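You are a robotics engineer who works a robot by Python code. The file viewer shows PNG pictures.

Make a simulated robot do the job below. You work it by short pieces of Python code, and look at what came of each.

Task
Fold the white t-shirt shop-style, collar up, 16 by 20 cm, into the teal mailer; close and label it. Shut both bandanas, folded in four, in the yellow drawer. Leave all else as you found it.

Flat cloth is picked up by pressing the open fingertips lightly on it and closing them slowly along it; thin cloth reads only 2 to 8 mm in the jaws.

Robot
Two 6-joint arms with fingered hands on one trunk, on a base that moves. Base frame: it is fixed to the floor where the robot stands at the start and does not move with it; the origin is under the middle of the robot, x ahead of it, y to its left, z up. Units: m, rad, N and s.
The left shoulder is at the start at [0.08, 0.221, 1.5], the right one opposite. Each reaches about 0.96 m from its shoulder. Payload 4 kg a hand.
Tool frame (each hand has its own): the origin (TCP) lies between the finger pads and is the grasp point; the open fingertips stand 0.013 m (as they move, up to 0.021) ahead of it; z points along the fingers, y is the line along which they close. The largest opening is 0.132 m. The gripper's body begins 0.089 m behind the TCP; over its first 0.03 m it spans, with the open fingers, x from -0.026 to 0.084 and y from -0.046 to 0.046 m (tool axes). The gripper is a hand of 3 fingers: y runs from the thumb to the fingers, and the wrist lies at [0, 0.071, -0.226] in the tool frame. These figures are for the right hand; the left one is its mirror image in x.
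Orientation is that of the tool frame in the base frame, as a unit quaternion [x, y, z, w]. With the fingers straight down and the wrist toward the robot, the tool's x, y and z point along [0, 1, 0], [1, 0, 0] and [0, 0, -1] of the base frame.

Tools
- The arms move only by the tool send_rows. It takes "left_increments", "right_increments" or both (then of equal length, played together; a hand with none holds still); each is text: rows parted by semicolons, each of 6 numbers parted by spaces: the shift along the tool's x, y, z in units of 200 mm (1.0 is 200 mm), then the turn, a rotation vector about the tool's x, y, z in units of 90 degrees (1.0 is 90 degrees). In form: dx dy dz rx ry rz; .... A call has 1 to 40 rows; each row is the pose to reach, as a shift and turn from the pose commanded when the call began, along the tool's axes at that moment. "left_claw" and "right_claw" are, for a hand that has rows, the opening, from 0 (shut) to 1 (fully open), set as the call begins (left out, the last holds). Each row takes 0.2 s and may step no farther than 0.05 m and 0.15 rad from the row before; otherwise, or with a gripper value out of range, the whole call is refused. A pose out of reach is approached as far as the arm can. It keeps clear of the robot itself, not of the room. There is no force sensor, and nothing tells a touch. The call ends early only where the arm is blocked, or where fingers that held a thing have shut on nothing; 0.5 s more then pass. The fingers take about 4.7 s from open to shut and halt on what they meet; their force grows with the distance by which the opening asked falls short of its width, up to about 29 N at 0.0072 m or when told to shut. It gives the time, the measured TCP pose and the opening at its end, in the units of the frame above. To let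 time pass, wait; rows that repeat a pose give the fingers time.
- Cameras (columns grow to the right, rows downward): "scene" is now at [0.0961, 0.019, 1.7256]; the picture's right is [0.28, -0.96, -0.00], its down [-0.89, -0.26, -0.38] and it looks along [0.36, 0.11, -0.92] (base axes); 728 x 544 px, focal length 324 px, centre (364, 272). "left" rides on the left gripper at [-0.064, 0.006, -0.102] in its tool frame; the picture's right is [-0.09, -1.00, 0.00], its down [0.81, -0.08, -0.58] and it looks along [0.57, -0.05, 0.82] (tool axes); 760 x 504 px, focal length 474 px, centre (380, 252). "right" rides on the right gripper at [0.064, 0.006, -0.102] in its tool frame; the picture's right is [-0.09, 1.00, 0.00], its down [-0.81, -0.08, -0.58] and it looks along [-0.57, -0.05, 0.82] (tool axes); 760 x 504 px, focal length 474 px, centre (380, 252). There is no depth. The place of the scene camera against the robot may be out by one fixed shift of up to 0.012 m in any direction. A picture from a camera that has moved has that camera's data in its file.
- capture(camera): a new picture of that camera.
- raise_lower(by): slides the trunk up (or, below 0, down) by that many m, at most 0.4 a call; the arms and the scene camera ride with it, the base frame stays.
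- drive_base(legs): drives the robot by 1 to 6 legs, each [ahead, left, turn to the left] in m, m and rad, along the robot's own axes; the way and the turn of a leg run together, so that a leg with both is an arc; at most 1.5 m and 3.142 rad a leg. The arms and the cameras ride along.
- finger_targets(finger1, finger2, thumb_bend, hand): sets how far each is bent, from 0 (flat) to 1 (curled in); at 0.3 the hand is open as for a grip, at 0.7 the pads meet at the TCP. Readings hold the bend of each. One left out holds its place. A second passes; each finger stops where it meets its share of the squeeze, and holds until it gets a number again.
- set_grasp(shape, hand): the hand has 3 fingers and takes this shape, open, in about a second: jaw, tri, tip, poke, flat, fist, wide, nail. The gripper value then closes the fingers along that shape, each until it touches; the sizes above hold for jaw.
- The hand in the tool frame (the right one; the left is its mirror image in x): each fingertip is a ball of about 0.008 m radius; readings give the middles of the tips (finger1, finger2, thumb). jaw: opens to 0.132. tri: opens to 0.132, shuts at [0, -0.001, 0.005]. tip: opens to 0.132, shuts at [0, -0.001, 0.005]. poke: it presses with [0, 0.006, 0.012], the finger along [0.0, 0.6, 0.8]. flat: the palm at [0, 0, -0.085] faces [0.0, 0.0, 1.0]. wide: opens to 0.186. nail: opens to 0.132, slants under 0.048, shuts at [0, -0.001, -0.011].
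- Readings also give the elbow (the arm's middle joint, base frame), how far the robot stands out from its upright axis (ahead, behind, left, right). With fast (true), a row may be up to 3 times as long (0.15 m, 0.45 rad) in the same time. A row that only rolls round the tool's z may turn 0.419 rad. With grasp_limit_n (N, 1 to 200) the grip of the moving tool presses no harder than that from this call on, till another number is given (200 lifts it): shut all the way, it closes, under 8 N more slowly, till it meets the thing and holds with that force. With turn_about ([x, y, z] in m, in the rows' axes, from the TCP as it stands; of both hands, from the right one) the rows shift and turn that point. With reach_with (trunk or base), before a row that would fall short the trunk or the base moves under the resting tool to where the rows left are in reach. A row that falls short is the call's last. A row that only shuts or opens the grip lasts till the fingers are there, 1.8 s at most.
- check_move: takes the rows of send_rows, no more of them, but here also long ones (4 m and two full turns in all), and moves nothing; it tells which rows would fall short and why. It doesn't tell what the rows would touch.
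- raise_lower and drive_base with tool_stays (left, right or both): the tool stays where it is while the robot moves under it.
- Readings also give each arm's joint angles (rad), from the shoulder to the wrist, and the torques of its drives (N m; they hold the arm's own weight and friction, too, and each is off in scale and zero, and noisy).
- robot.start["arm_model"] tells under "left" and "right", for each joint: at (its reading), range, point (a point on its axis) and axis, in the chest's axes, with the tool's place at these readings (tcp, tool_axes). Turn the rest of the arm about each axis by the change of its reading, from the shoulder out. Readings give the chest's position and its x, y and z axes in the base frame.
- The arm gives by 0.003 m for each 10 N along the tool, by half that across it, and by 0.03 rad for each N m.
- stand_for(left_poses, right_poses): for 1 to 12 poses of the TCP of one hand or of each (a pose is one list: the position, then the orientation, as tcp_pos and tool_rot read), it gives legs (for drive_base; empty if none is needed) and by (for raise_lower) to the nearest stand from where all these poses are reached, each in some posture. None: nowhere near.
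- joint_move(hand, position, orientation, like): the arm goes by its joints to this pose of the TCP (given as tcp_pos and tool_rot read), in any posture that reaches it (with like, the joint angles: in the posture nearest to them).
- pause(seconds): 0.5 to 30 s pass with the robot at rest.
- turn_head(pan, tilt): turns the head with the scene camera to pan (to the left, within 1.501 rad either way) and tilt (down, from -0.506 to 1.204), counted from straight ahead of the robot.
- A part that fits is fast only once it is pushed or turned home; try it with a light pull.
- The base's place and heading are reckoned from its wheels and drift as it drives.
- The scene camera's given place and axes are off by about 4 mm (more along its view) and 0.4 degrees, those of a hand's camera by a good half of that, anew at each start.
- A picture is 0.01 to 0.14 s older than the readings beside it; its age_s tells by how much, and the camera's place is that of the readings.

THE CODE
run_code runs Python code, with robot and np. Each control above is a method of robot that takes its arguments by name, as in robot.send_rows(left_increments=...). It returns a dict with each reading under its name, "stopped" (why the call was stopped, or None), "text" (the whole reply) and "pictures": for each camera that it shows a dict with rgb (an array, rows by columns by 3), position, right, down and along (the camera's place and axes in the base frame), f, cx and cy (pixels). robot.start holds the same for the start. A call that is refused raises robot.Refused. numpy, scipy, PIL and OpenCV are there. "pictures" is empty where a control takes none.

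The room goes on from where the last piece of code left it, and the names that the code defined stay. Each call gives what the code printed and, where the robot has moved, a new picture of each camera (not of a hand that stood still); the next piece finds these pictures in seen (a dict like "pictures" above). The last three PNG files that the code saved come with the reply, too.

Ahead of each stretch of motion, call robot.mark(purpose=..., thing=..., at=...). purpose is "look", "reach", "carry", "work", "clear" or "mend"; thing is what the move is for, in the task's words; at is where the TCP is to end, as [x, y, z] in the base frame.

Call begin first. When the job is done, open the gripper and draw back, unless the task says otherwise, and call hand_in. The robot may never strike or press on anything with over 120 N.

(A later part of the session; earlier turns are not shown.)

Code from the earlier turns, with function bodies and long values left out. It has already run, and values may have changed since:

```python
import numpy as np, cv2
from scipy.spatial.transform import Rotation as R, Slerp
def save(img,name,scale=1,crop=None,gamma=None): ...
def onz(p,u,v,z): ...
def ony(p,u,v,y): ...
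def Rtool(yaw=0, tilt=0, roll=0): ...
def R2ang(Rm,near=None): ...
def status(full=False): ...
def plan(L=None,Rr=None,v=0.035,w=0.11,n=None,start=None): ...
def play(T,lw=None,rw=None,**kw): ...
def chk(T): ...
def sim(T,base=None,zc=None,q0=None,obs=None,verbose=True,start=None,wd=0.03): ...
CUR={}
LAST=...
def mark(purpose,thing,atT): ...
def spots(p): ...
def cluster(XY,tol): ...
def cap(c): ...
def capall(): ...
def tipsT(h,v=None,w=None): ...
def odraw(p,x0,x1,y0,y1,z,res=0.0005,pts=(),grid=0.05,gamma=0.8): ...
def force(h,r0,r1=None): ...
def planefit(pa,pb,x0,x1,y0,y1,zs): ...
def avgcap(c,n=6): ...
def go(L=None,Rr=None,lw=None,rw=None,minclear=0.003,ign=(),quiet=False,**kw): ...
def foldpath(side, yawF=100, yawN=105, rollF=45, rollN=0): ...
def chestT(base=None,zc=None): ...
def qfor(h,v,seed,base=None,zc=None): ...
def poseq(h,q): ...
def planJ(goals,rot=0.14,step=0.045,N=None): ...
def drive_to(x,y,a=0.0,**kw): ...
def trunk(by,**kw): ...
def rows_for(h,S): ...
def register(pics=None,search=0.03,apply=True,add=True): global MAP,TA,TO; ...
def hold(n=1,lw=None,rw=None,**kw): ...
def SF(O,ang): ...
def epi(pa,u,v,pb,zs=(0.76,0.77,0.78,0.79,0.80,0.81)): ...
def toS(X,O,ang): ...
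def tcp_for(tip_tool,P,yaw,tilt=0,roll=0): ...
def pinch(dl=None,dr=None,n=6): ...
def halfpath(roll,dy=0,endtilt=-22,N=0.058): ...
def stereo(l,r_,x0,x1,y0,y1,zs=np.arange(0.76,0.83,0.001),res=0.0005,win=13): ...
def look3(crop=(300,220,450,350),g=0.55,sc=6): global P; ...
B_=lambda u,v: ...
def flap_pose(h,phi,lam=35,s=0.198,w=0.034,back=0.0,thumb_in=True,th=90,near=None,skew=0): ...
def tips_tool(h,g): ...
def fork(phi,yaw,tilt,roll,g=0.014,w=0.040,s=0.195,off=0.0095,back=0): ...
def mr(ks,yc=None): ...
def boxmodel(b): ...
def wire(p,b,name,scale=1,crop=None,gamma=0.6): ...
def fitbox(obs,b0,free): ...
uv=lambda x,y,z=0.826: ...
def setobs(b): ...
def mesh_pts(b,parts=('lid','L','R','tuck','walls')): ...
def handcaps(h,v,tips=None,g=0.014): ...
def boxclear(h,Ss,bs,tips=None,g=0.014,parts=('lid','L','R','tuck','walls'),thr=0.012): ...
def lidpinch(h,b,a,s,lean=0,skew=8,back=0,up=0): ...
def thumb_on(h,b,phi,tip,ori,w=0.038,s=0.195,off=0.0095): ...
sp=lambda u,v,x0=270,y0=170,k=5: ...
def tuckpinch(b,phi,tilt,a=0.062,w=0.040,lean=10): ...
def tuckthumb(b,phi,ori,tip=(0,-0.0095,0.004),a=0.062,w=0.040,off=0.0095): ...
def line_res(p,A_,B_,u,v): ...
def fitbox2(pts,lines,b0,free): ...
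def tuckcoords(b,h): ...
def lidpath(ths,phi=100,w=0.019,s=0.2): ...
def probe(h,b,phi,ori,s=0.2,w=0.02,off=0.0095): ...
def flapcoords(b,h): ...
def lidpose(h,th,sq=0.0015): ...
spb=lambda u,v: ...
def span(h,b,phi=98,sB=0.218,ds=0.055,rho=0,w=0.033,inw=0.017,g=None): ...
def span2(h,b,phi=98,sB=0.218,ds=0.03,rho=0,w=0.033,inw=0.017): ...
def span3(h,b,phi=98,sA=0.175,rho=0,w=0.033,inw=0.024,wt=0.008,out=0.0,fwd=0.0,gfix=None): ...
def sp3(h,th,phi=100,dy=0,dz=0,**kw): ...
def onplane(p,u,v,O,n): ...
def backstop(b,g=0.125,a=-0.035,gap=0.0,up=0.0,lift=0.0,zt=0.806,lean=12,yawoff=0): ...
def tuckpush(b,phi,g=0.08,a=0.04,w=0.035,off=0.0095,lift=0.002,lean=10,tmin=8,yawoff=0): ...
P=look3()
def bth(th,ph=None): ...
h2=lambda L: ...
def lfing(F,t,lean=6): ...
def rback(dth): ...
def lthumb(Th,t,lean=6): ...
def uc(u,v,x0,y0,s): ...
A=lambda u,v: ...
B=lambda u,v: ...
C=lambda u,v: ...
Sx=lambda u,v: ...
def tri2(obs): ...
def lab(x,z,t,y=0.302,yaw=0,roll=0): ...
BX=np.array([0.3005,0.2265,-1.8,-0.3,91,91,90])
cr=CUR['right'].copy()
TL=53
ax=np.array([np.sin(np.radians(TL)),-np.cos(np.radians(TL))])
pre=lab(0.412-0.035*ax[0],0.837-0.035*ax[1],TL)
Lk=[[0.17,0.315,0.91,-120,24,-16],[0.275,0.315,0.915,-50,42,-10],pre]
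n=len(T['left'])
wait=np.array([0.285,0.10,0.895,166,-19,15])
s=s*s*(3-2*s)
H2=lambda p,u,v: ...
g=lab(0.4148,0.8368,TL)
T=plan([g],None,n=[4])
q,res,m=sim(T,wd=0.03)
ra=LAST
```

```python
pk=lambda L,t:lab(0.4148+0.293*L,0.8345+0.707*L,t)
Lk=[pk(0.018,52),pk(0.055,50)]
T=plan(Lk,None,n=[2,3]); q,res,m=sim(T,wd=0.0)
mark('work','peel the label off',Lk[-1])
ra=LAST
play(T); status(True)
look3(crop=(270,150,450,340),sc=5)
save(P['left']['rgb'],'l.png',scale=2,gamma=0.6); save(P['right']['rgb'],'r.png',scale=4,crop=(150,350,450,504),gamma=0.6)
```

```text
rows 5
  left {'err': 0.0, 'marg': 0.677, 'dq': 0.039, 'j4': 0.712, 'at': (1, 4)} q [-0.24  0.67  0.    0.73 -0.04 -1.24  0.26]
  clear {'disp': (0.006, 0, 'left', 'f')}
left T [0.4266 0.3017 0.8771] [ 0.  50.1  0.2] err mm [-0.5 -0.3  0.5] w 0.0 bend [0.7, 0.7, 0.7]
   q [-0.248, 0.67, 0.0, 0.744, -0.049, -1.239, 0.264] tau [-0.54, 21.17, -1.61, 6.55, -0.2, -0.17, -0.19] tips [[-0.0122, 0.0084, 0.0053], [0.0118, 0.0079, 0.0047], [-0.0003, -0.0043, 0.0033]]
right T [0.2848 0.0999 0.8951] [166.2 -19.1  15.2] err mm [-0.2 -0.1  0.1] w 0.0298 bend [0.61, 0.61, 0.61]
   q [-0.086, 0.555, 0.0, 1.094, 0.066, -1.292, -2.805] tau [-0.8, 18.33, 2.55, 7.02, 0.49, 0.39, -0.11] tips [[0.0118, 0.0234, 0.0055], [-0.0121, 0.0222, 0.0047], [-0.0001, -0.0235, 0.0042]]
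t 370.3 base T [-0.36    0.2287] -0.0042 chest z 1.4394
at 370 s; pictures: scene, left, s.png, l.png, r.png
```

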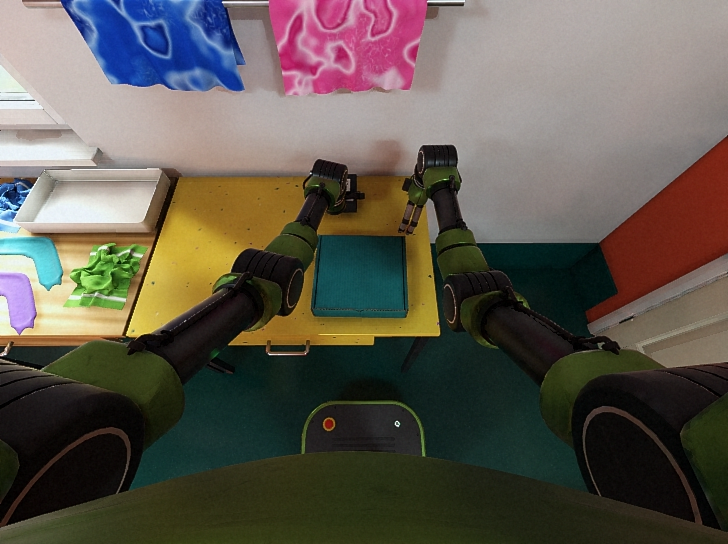

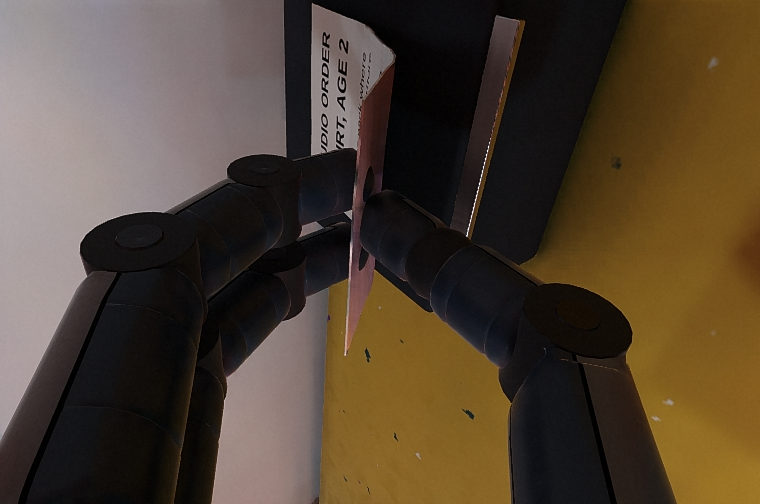

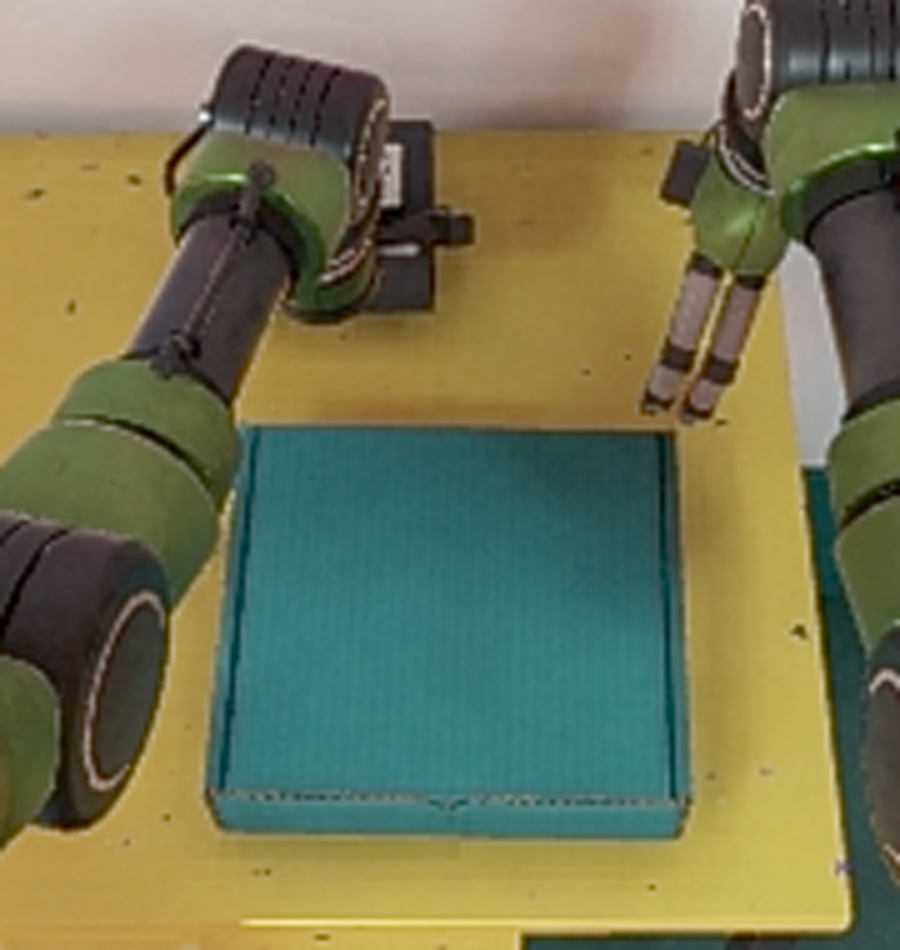

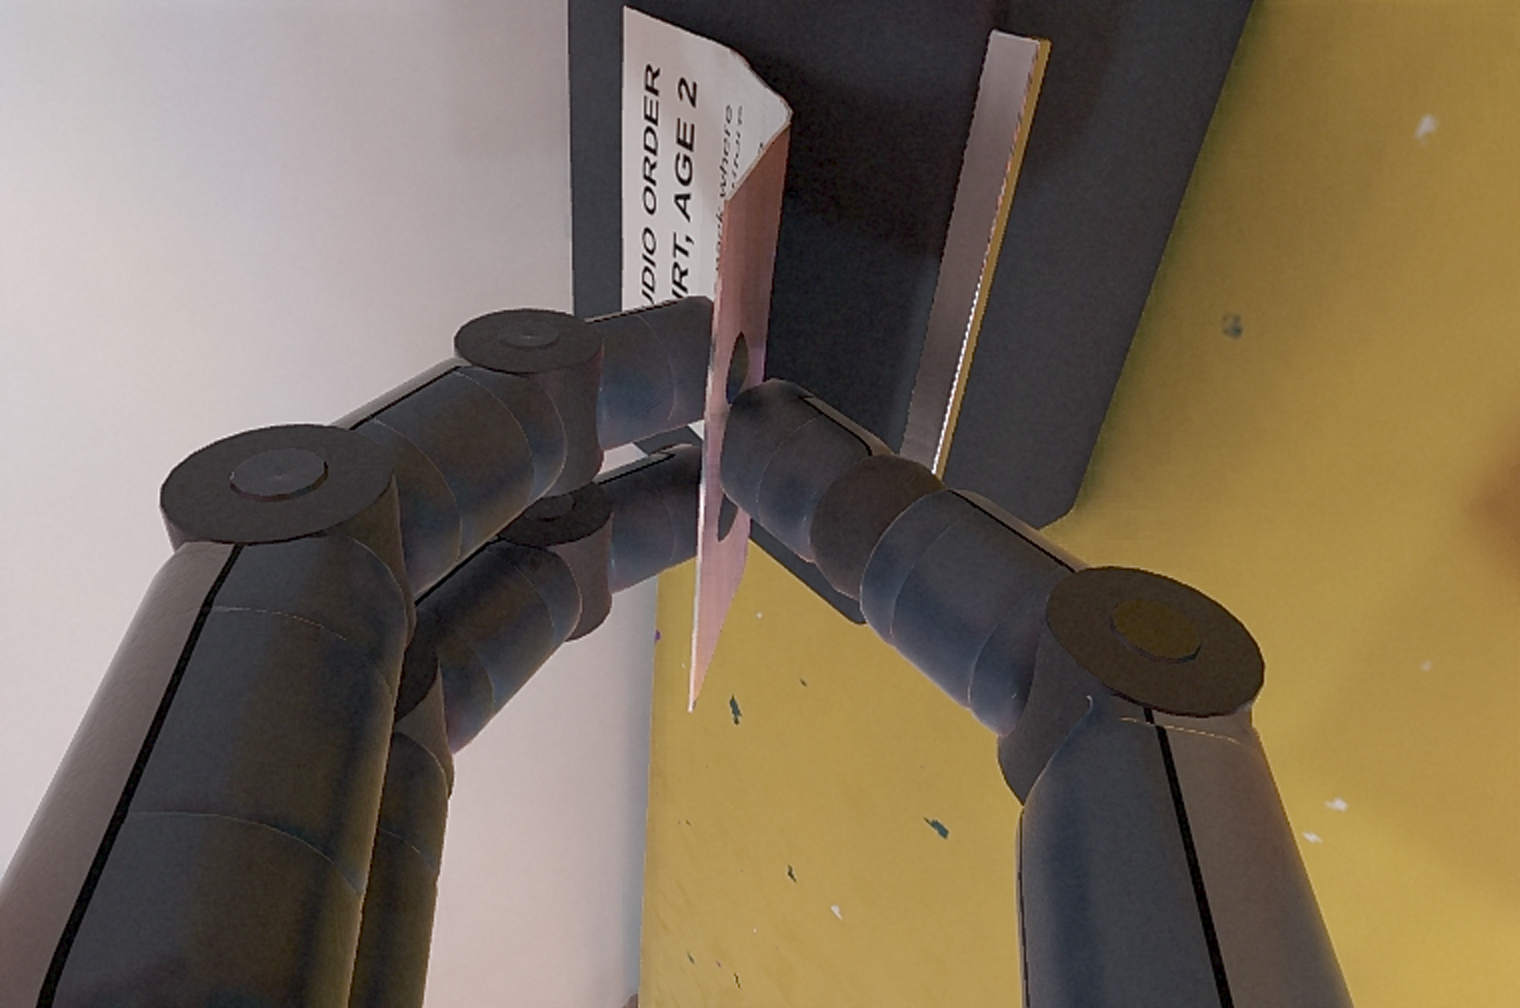

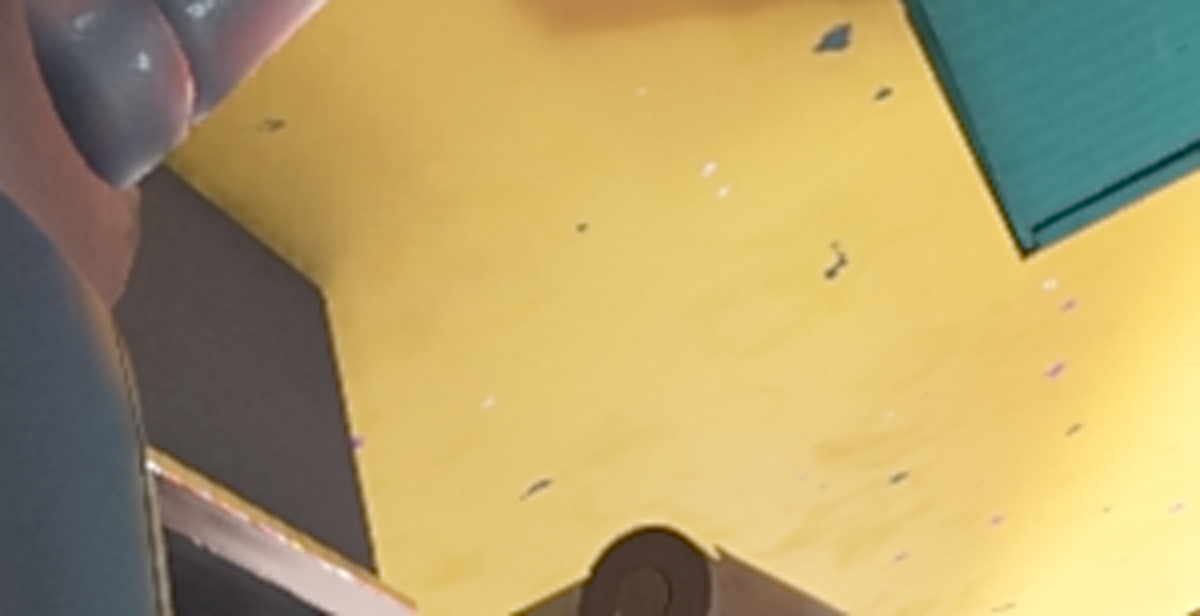

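```python
Lk=[pk(0.106,50),lab(0.43,0.935,53)]
T=plan(Lk,None,n=[4,2]); q,res,m=sim(T,wd=0.0)
mark('work','peel the label off',Lk[-1])
play(T); status(True)
look3(crop=(270,150,450,340),sc=5)
save(P['left']['rgb'],'l.png',scale=2,gamma=0.6); save(P['right']['rgb'],'r.png',scale=2,gamma=0.6)
```

```text
rows 6
  left {'err': 0.0, 'marg': 0.593, 'dq': 0.138, 'j4': 0.737, 'at': (5, 6)} q [-0.25  0.59  0.    1.04 -0.06 -1.41  0.26]
  clear {'disp': (0.03, 0, 'left', 'th')}
left T [0.4249 0.3018 0.9388] [-0.1 52.8  0.1] err mm [-1.1 -0.2  0.8] w 0.0 bend [0.7, 0.7, 0.7]
   q [-0.251, 0.59, 0.0, 1.045, -0.061, -1.417, 0.257] tau [-0.7, 20.35, -1.01, 7.27, -0.37, 0.16, -0.18] tips [[-0.0122, 0.0084, 0.0053], [0.0117, 0.007, 0.0057], [-0.0003, -0.0043, 0.0033]]
right T [0.2847 0.0998 0.895 ] [166.1 -19.   15.2] err mm [-0.3 -0.2  0. ] w 0.0298 bend [0.61, 0.61, 0.61]
   q [-0.086, 0.555, 0.0, 1.093, 0.068, -1.29, -2.805] tau [-0.64, 19.1, 2.38, 6.57, 0.48, 0.54, -0.11] tips [[0.0118, 0.0234, 0.0055], [-0.0121, 0.0222, 0.0047], [-0.0001, -0.0235, 0.0042]]
t 372.2 base T [-0.36    0.2287] -0.0042 chest z 1.4394
at 372 s; pictures: scene, left, s.png, l.png, r.png
```

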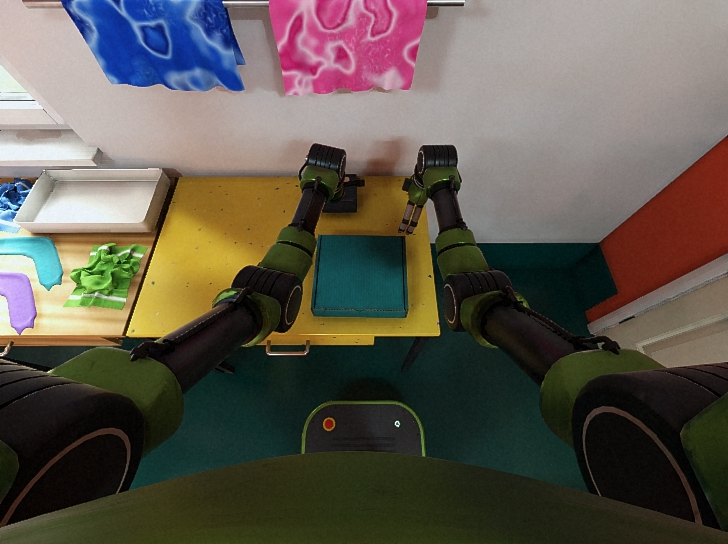

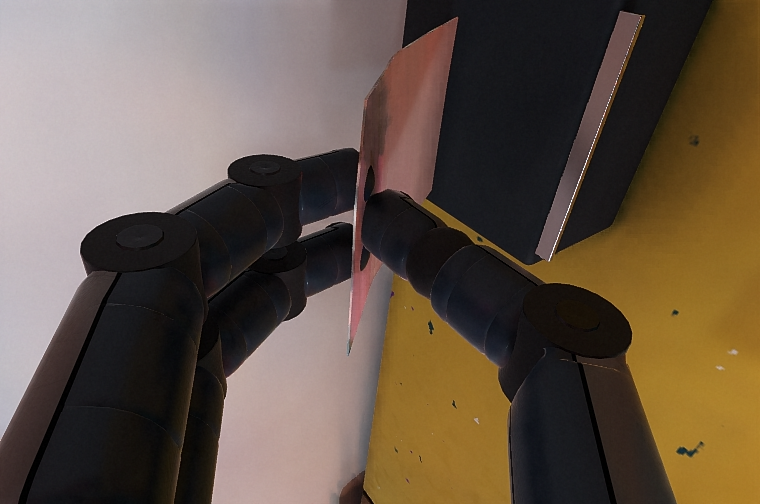

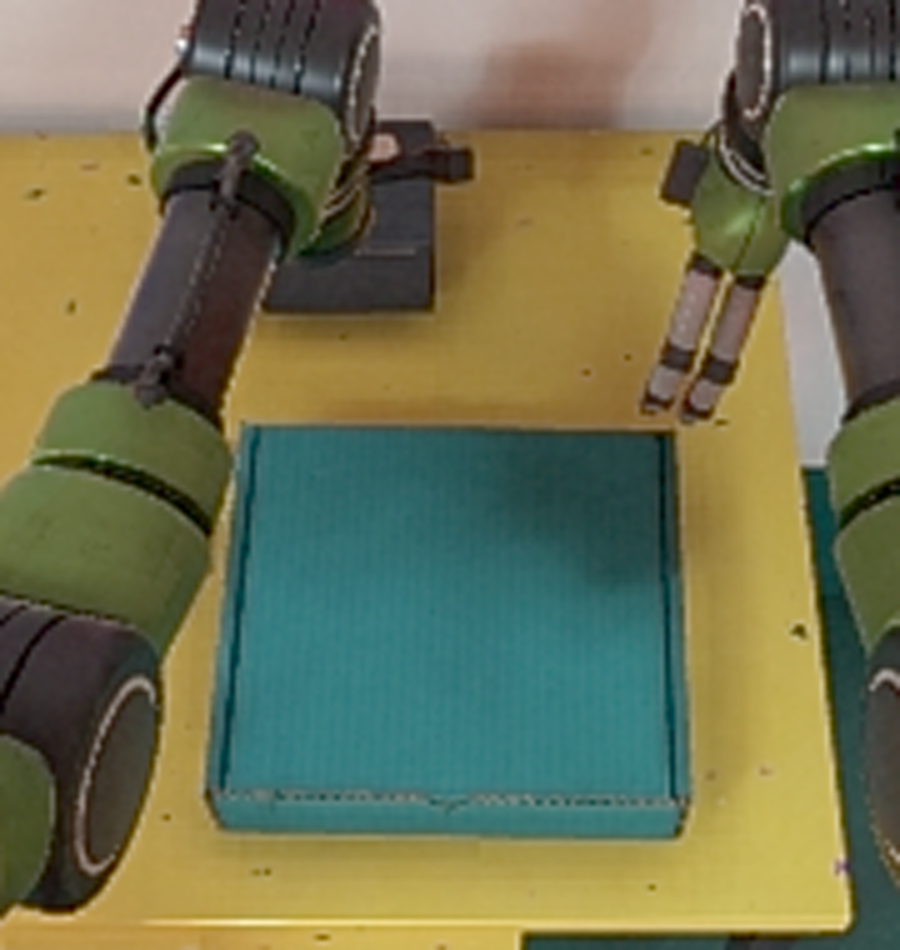

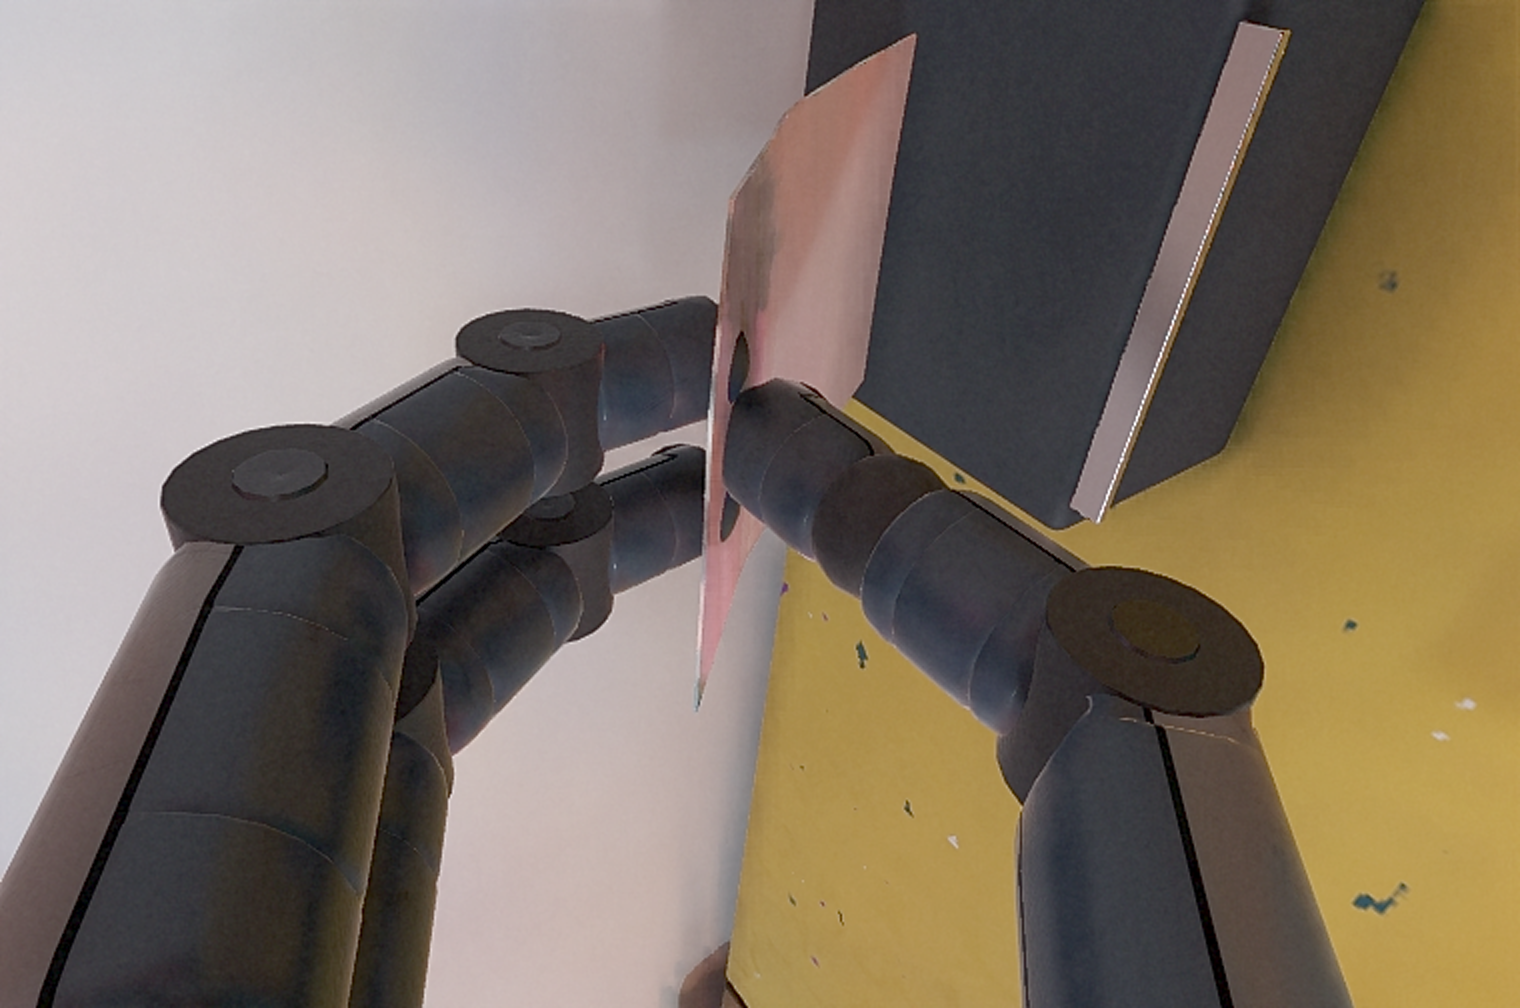

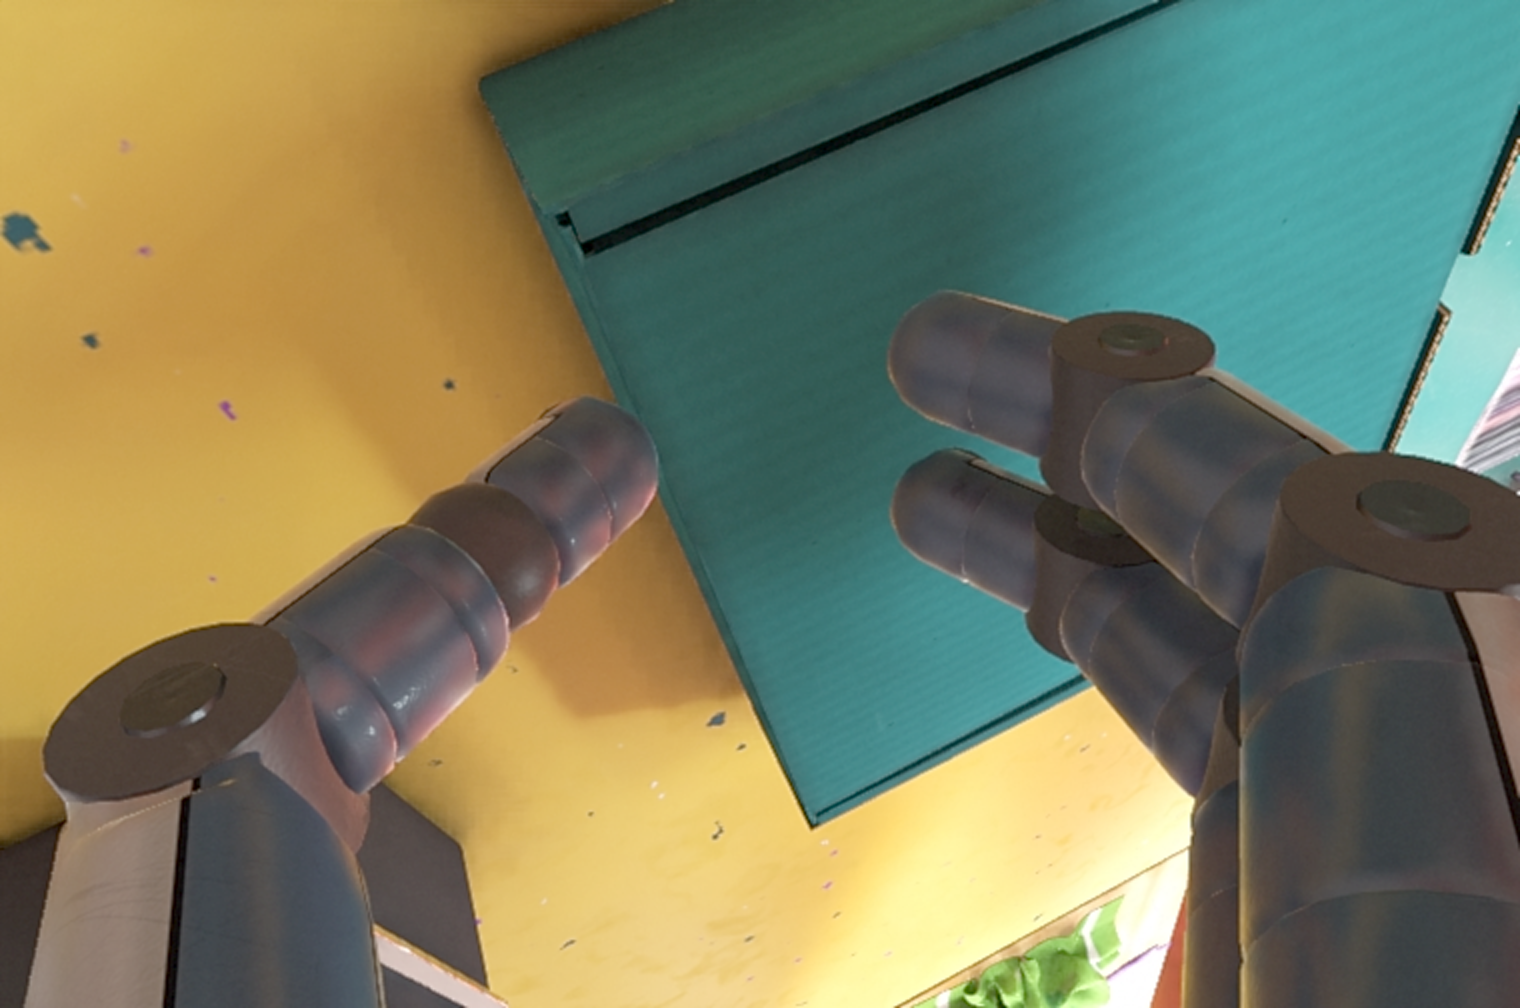

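```python
pl=P['left']
for uv in [(731,200),(752,168),(781,118),(805,96),(860,62),(915,34)]: print(uv,ony(*H2(pl,*uv),0.2637).round(4))
print(ony(*H2(pl,865,380),0.3403).round(4), ony(*H2(pl,697,712),0.3403).round(4))
# box now
S=P['scene']; c=lambda u,v:(S,*uc(u,v,270,150,5))
for uv in [(243,424),(678,431),(691,803),(205,793)]: print(onz(*c(*uv),0.826).round(4))
wire(P['right'],BX,'r.png',scale=1.5)
```

```text
(731, 200) [0.417  0.2637 0.9489]
(752, 168) [0.4249 0.2637 0.9404]
(781, 118) [0.4412 0.2637 0.9234]
(805, 96) [0.4501 0.2637 0.912 ]
(860, 62) [0.4671 0.2637 0.886 ]
(915, 34) [0.4862 0.2637 0.8538]
[0.4851 0.3403 0.8521] [0.4192 0.3403 0.9466]
[0.3011 0.3605 0.826 ]
[0.2936 0.092  0.826 ]
[0.051 0.101 0.826]
[0.0591 0.3681 0.826 ]
at 372 s; pictures: r.png
```

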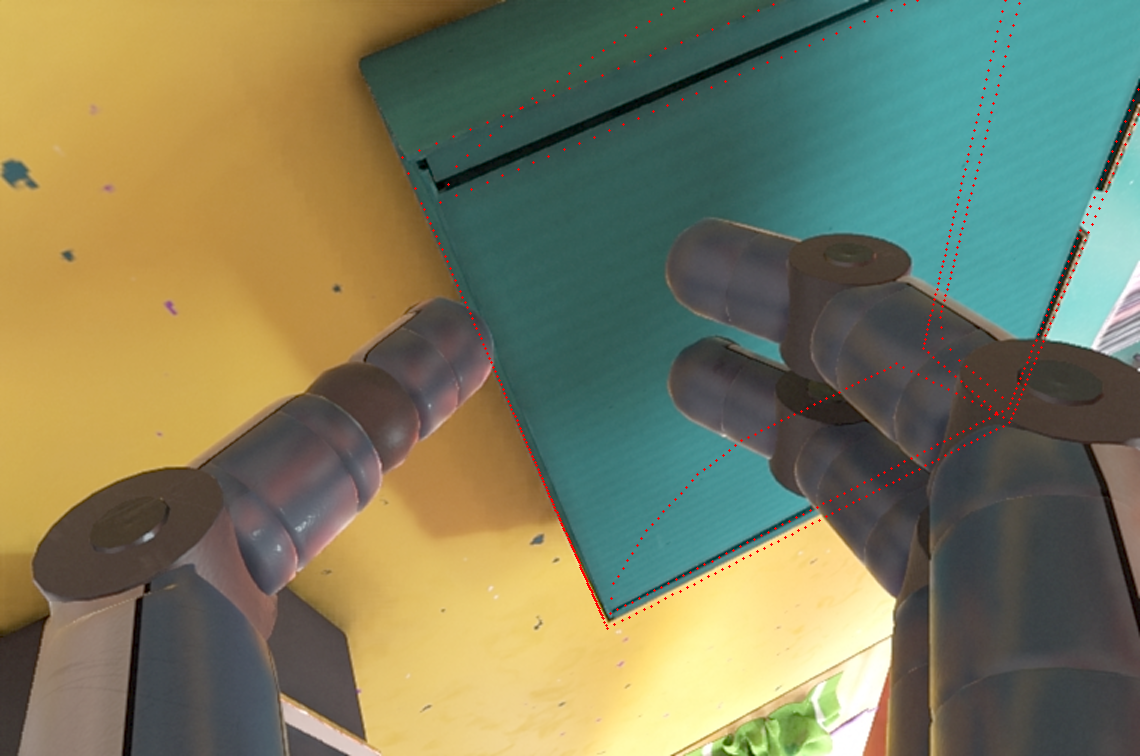

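```python
YL=0.2305; PSI=-1.7
def lay(x,z,t): # x along the box axis measured in T at the lid's centre line
    return lab(x,z,t,y=YL+(x-0.1765)*np.tan(np.radians(PSI)),yaw=PSI)
Lk=[lab(0.30,0.94,53,y=0.275,yaw=-1),lay(0.177,0.916,53)]
T=plan(Lk,None,v=0.026); q,res,m=sim(T,wd=0.03)
assert m['arms'][0]>0.02 if 'arms' in m else True
mark('carry','label',Lk[-1])
play(T); status(True)
look3(crop=(270,150,450,340),sc=5)
save(P['left']['rgb'],'l.png',scale=2,gamma=0.6); save(P['right']['rgb'],'r.png',scale=2,gamma=0.6)
```

```text
rows 12
  left {'err': 0.0, 'marg': 0.351, 'dq': 0.107, 'j4': 1.11, 'at': (8, 6)} q [-0.61  0.01  0.    1.81 -0.14 -1.65  0.57]
  clear {'arms': (0.078, 11, 'wrist', 'elbow'), 'disp': (0.079, 0, 'left', 'th')}
left T [0.1725 0.2301 0.9198] [-1.8 52.8 -0.2] err mm [-0.5 -0.3  0.8] w 0.0 bend [0.7, 0.7, 0.7]
   q [-0.607, 0.012, 0.0, 1.812, -0.143, -1.646, 0.567] tau [-0.4, 9.98, -1.28, 5.74, -0.27, 0.08, -0.31] tips [[-0.0122, 0.0084, 0.0053], [0.0117, 0.007, 0.0057], [0.0, -0.0047, 0.0038]]
right T [0.2846 0.0999 0.8951] [166.1 -19.   15.2] err mm [-0.4 -0.1  0.1] w 0.0298 bend [0.61, 0.61, 0.61]
   q [-0.086, 0.559, 0.0, 1.086, 0.068, -1.288, -2.805] tau [-0.71, 19.05, 2.39, 6.98, 0.5, 0.46, -0.12] tips [[0.0118, 0.0234, 0.0055], [-0.0121, 0.0222, 0.0047], [-0.0001, -0.0235, 0.0042]]
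t 375.2 base T [-0.36    0.2287] -0.0042 chest z 1.4394
at 375 s; pictures: scene, left, s.png, l.png, r.png
```

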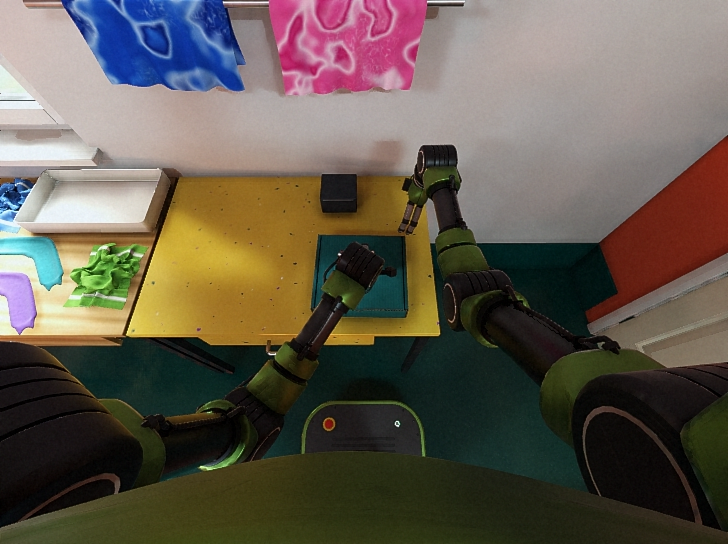

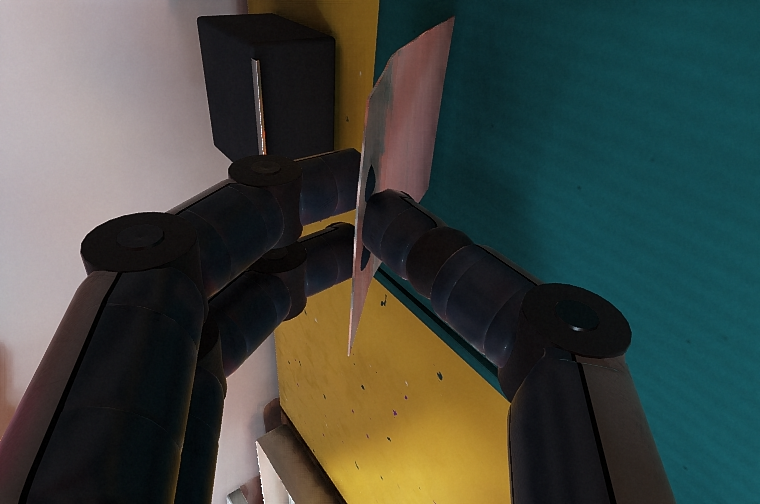

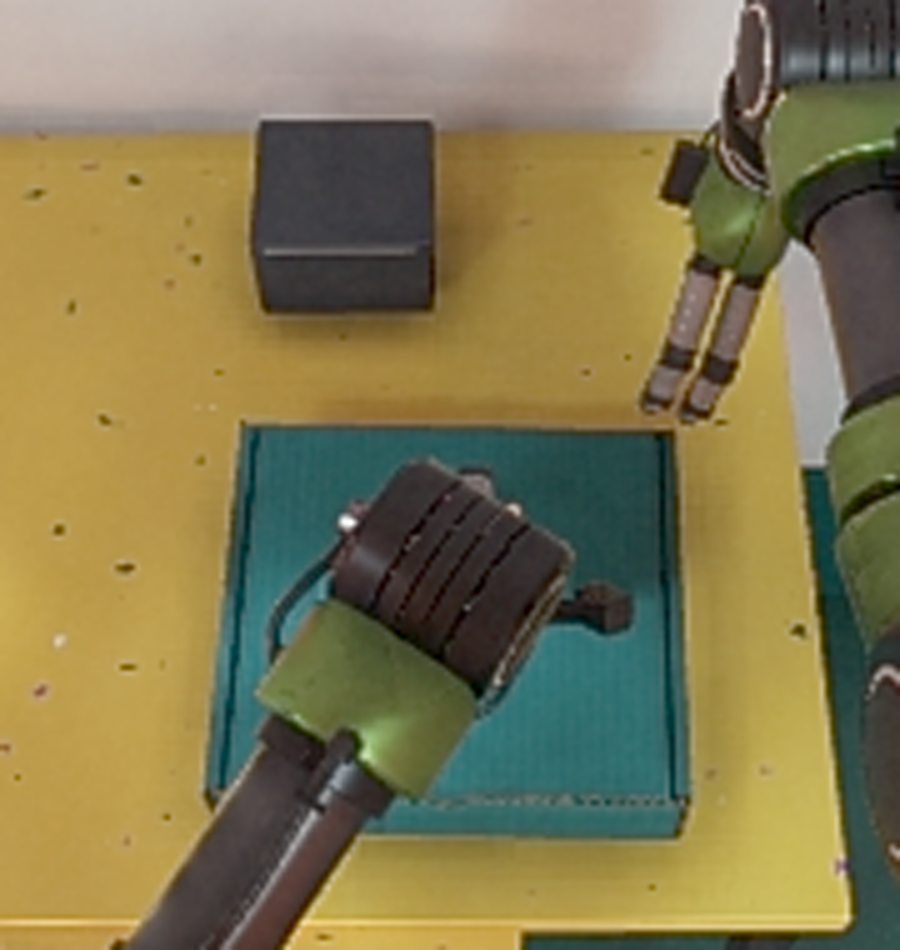

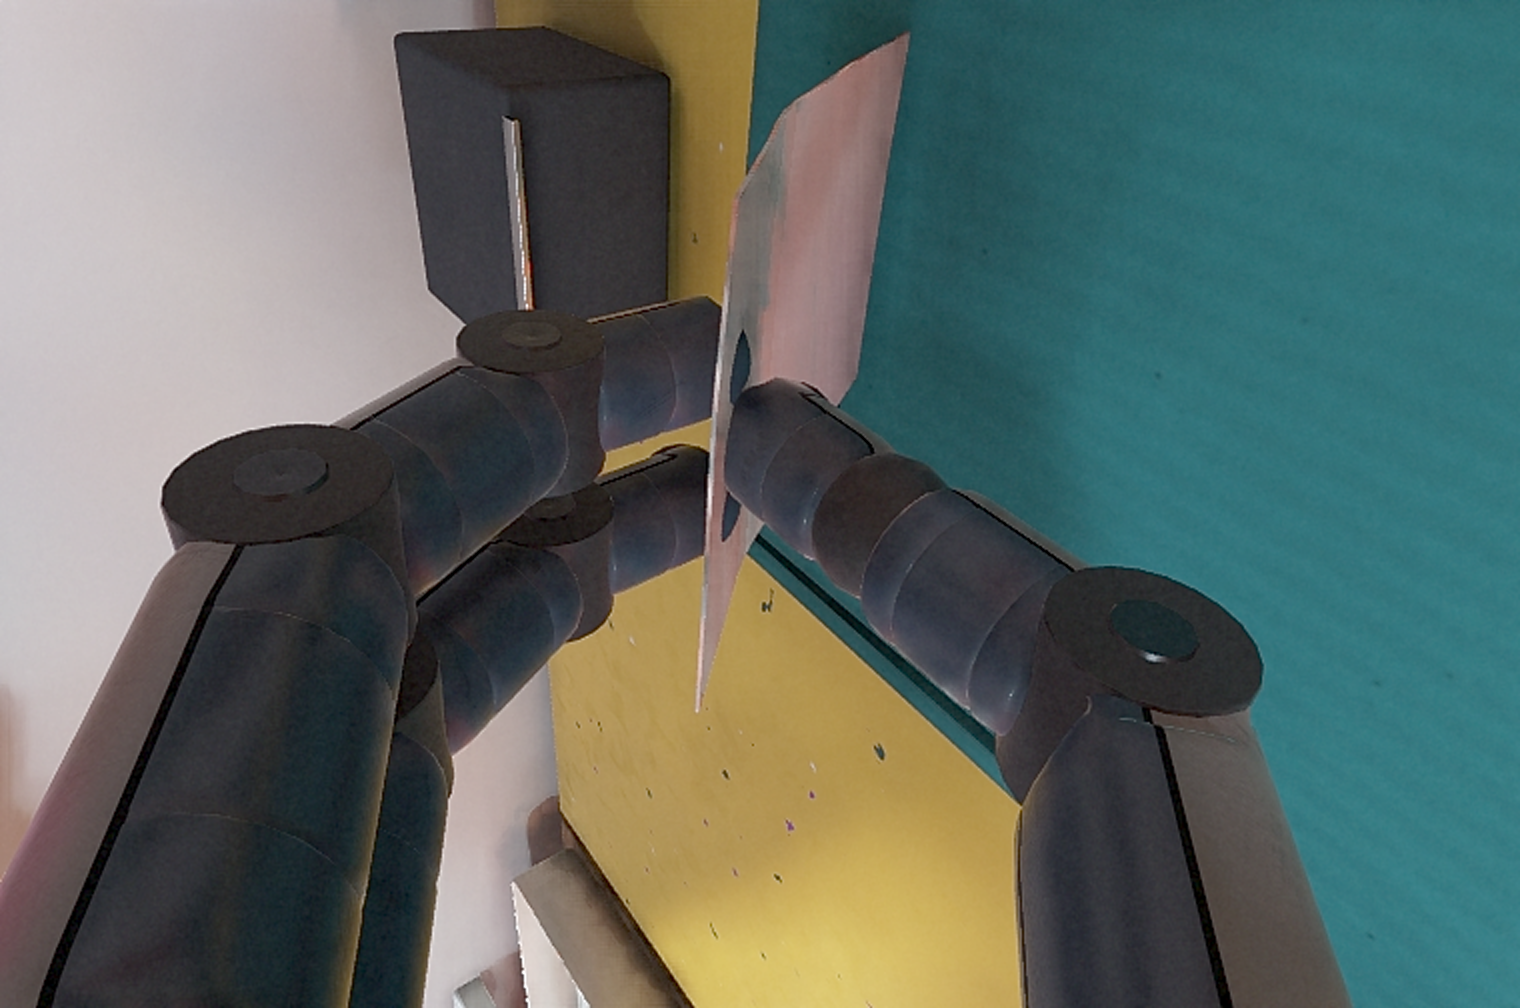

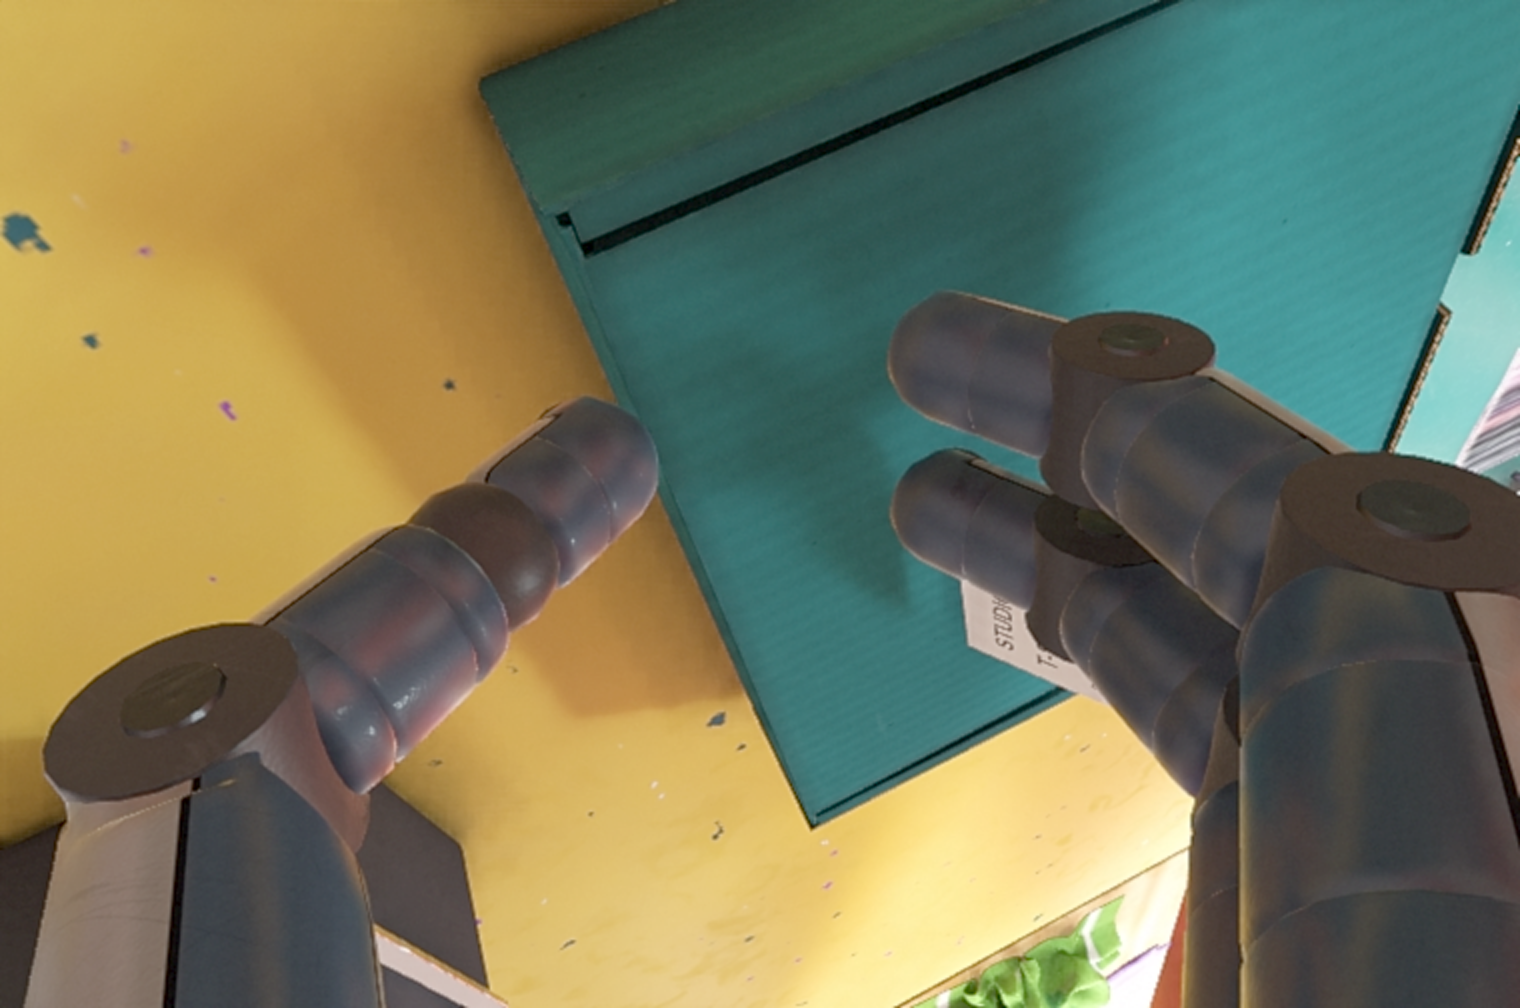

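```python
Lk=[lay(0.1755,0.9075,53),lay(0.1633,0.897,53),lay(0.1503,0.8807,52),lay(0.1413,0.862,50),lay(0.138,0.8438,47)]
ttR=tips_tool('right',0.03)
def rtip(Pt,t,lean,i=2,yaw=PSI,tt=None):
    tt=ttR if tt is None else tt
    Rm=R.from_euler('z',yaw,degrees=True).as_matrix()@R.from_euler('y',-t,degrees=True).as_matrix()@R.from_euler('x',lean,degrees=True).as_matrix()@Rtool(180,0,0)
    off=tt[2] if i==2 else tt[:2].mean(0)
    return np.r_[np.array(Pt)-Rm@off,R2ang(Rm,[180,0,0])]
rp=rtip([0.222,0.2292,0.848],-26,10,yaw=-8); print(rp)
T=plan(Lk,None,n=[2,2,2,2,3]); cr=CUR['right'].copy(); n=len(T['left'])
s=np.clip((np.arange(1,n+1)-3)/(n-3),0,1); s=s*s*(3-2*s)
T['right']=cr+s[:,None]*(rp-cr); T['right'][:,2]+=0.02*np.sin(np.pi*s)
q,res,m=sim(T,wd=0.03)
def handdist(vl,vr,gl,gr):
    best=(9,)
    for n1,a,b,r in handcaps('left',vl,None,gl):
        for n2,c,d,r2 in handcaps('right',vr,None,gr):
            t=np.linspace(0,1,8)[:,None]; D=np.linalg.norm((a+t*(b-a))[:,None]-(c+t*(d-c))[None],axis=2).min()-r-r2
            if D<best[0]: best=(round(D,4),n1,n2)
    return best
print([handdist(a,b,0,0.03) for a,b in zip(T['left'],T['right'])][-5:])
boxclear('left',T['left'],BX,g=0.0,thr=0.02); boxclear('left',T['left'][-1:],BX,g=0.014,thr=0.02); boxclear('right',T['right'],BX,g=0.03,thr=0.02)
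print(chk(T))
```

```text
[  0.2023   0.2313   0.8621 166.5756 -23.7873  14.6896]
rows 11
  left {'err': 0.0, 'marg': 0.367, 'dq': 0.02, 'j4': 1.698, 'at': (0, 6)} q [-0.64 -0.04  0.    1.7  -0.09 -1.57  0.61]
  right {'err': 0.0, 'marg': 0.202, 'dq': 0.048, 'j4': 1.086, 'at': (0, 7)} q [-0.35  0.45  0.    1.16  0.   -1.33 -2.56]
  clear {'arms': (0.004, 10, 'f', 'f')}
[(np.float64(0.0685), 'f1m', 'f2d'), (np.float64(0.0492), 'f1m', 'f2d'), (np.float64(0.0321), 'f1m', 'f1m'), (np.float64(0.0194), 'f1m', 'f1m'), (np.float64(0.016), 'f1m', 'f1m')]
left near box: {'f1tip-lid': (0.0151, 10), 'f2tip-lid': (0.0155, 10), 'thtip-lid': (0.0042, 10), 'thd-lid': (0.0042, 10), 'thm-lid': (0.0032, 10), 'thm-tuck': (0.0179, 10), 'thm-walls': (0.0136, 10), 'thp-lid': (0.0106, 10), 'thp-tuck': (0.0169, 10), 'thp-walls': (0.0126, 10)}
left near box: {'thtip-lid': (0.0005, 0), 'thd-lid': (0.0004, 0), 'thm-lid': (0.001, 0), 'thm-tuck': (0.0157, 0), 'thm-walls': (0.0114, 0), 'thp-lid': (0.009, 0), 'thp-tuck': (0.0148, 0), 'thp-walls': (0.0104, 0)}
right near box: {'thtip-lid': (0.0134, 10), 'thd-lid': (0.0182, 10)}
every row is in reach
left fingertips at the last pose, as now bent (base frame): [[0.444, 0.1, 0.85], [0.44, 0.124, 0.849], [0.433, 0.111, 0.841]]
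right fingertips at the last pose, as now bent (base frame): [[0.477, 0.109, 0.866], [0.479, 0.133, 0.87], [0.521, 0.121, 0.848]]
None
at 375 s; pictures: scene
```

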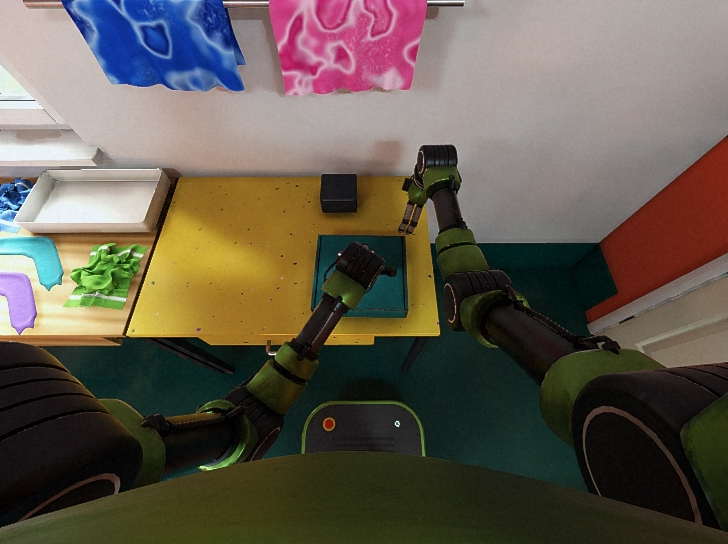

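```python
Lk[-1]=lay(0.1385,0.8455,47)
ttR=tips_tool('right',0.014)
rp=rtip([0.222,0.2292,0.848],-22,10,yaw=-8)
T=plan(Lk,None,n=[2,2,2,2,3])
T['right']=cr+s[:,None]*(rp-cr); T['right'][:,2]+=0.02*np.sin(np.pi*s)
q,res,m=sim(T,wd=0.014)
print(handdist(T['left'][-1],T['right'][-1]-[0,0,0.015,0,0,0],0.014,0.014))
mark('carry','label',Lk[-1])
play(T,rw=0.014); status(True)
look3(crop=(270,150,450,340),sc=5)
save(P['left']['rgb'],'l.png',scale=2,gamma=0.6); save(P['right']['rgb'],'r.png',scale=2,gamma=0.6)
```

```text
rows 11
  left {'err': 0.0, 'marg': 0.367, 'dq': 0.019, 'j4': 1.702, 'at': (0, 6)} q [-0.63 -0.04  0.    1.7  -0.09 -1.58  0.61]
  right {'err': 0.0, 'marg': 0.202, 'dq': 0.05, 'j4': 1.086, 'at': (0, 7)} q [-0.35  0.42  0.    1.2  -0.03 -1.28 -2.56]
  clear {'arms': (0.021, 10, 'f', 'f')}
(np.float64(0.0172), 'f1d', 'f1m')
left T [0.1338 0.2319 0.8498] [-1.5 46.9  0.2] err mm [-1.   0.3  0.9] w 0.0 bend [0.7, 0.7, 0.7]
   q [-0.634, -0.037, 0.0, 1.696, -0.089, -1.574, 0.613] tau [0.1, 10.26, -1.18, 7.0, -0.4, -0.17, -0.3] tips [[-0.0122, 0.0084, 0.0053], [0.0117, 0.007, 0.0057], [0.0, -0.0047, 0.0038]]
right T [0.2082 0.2305 0.8576] [167.5 -19.9  13.9] err mm [-0.5  0.2 -0. ] w 0.0142 bend [0.66, 0.66, 0.66]
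   q [-0.351, 0.422, 0.0, 1.196, -0.031, -1.269, -2.555] tau [-1.08, 16.47, 2.66, 7.11, 0.39, 0.54, -0.08] tips [[0.0125, 0.0145, 0.0049], [-0.0124, 0.0153, 0.006], [0.0002, -0.0156, 0.0043]]
t 377.8 base T [-0.36    0.2286] -0.0042 chest z 1.4394
at 378 s; pictures: scene, right, left, s.png, l.png, r.png
```

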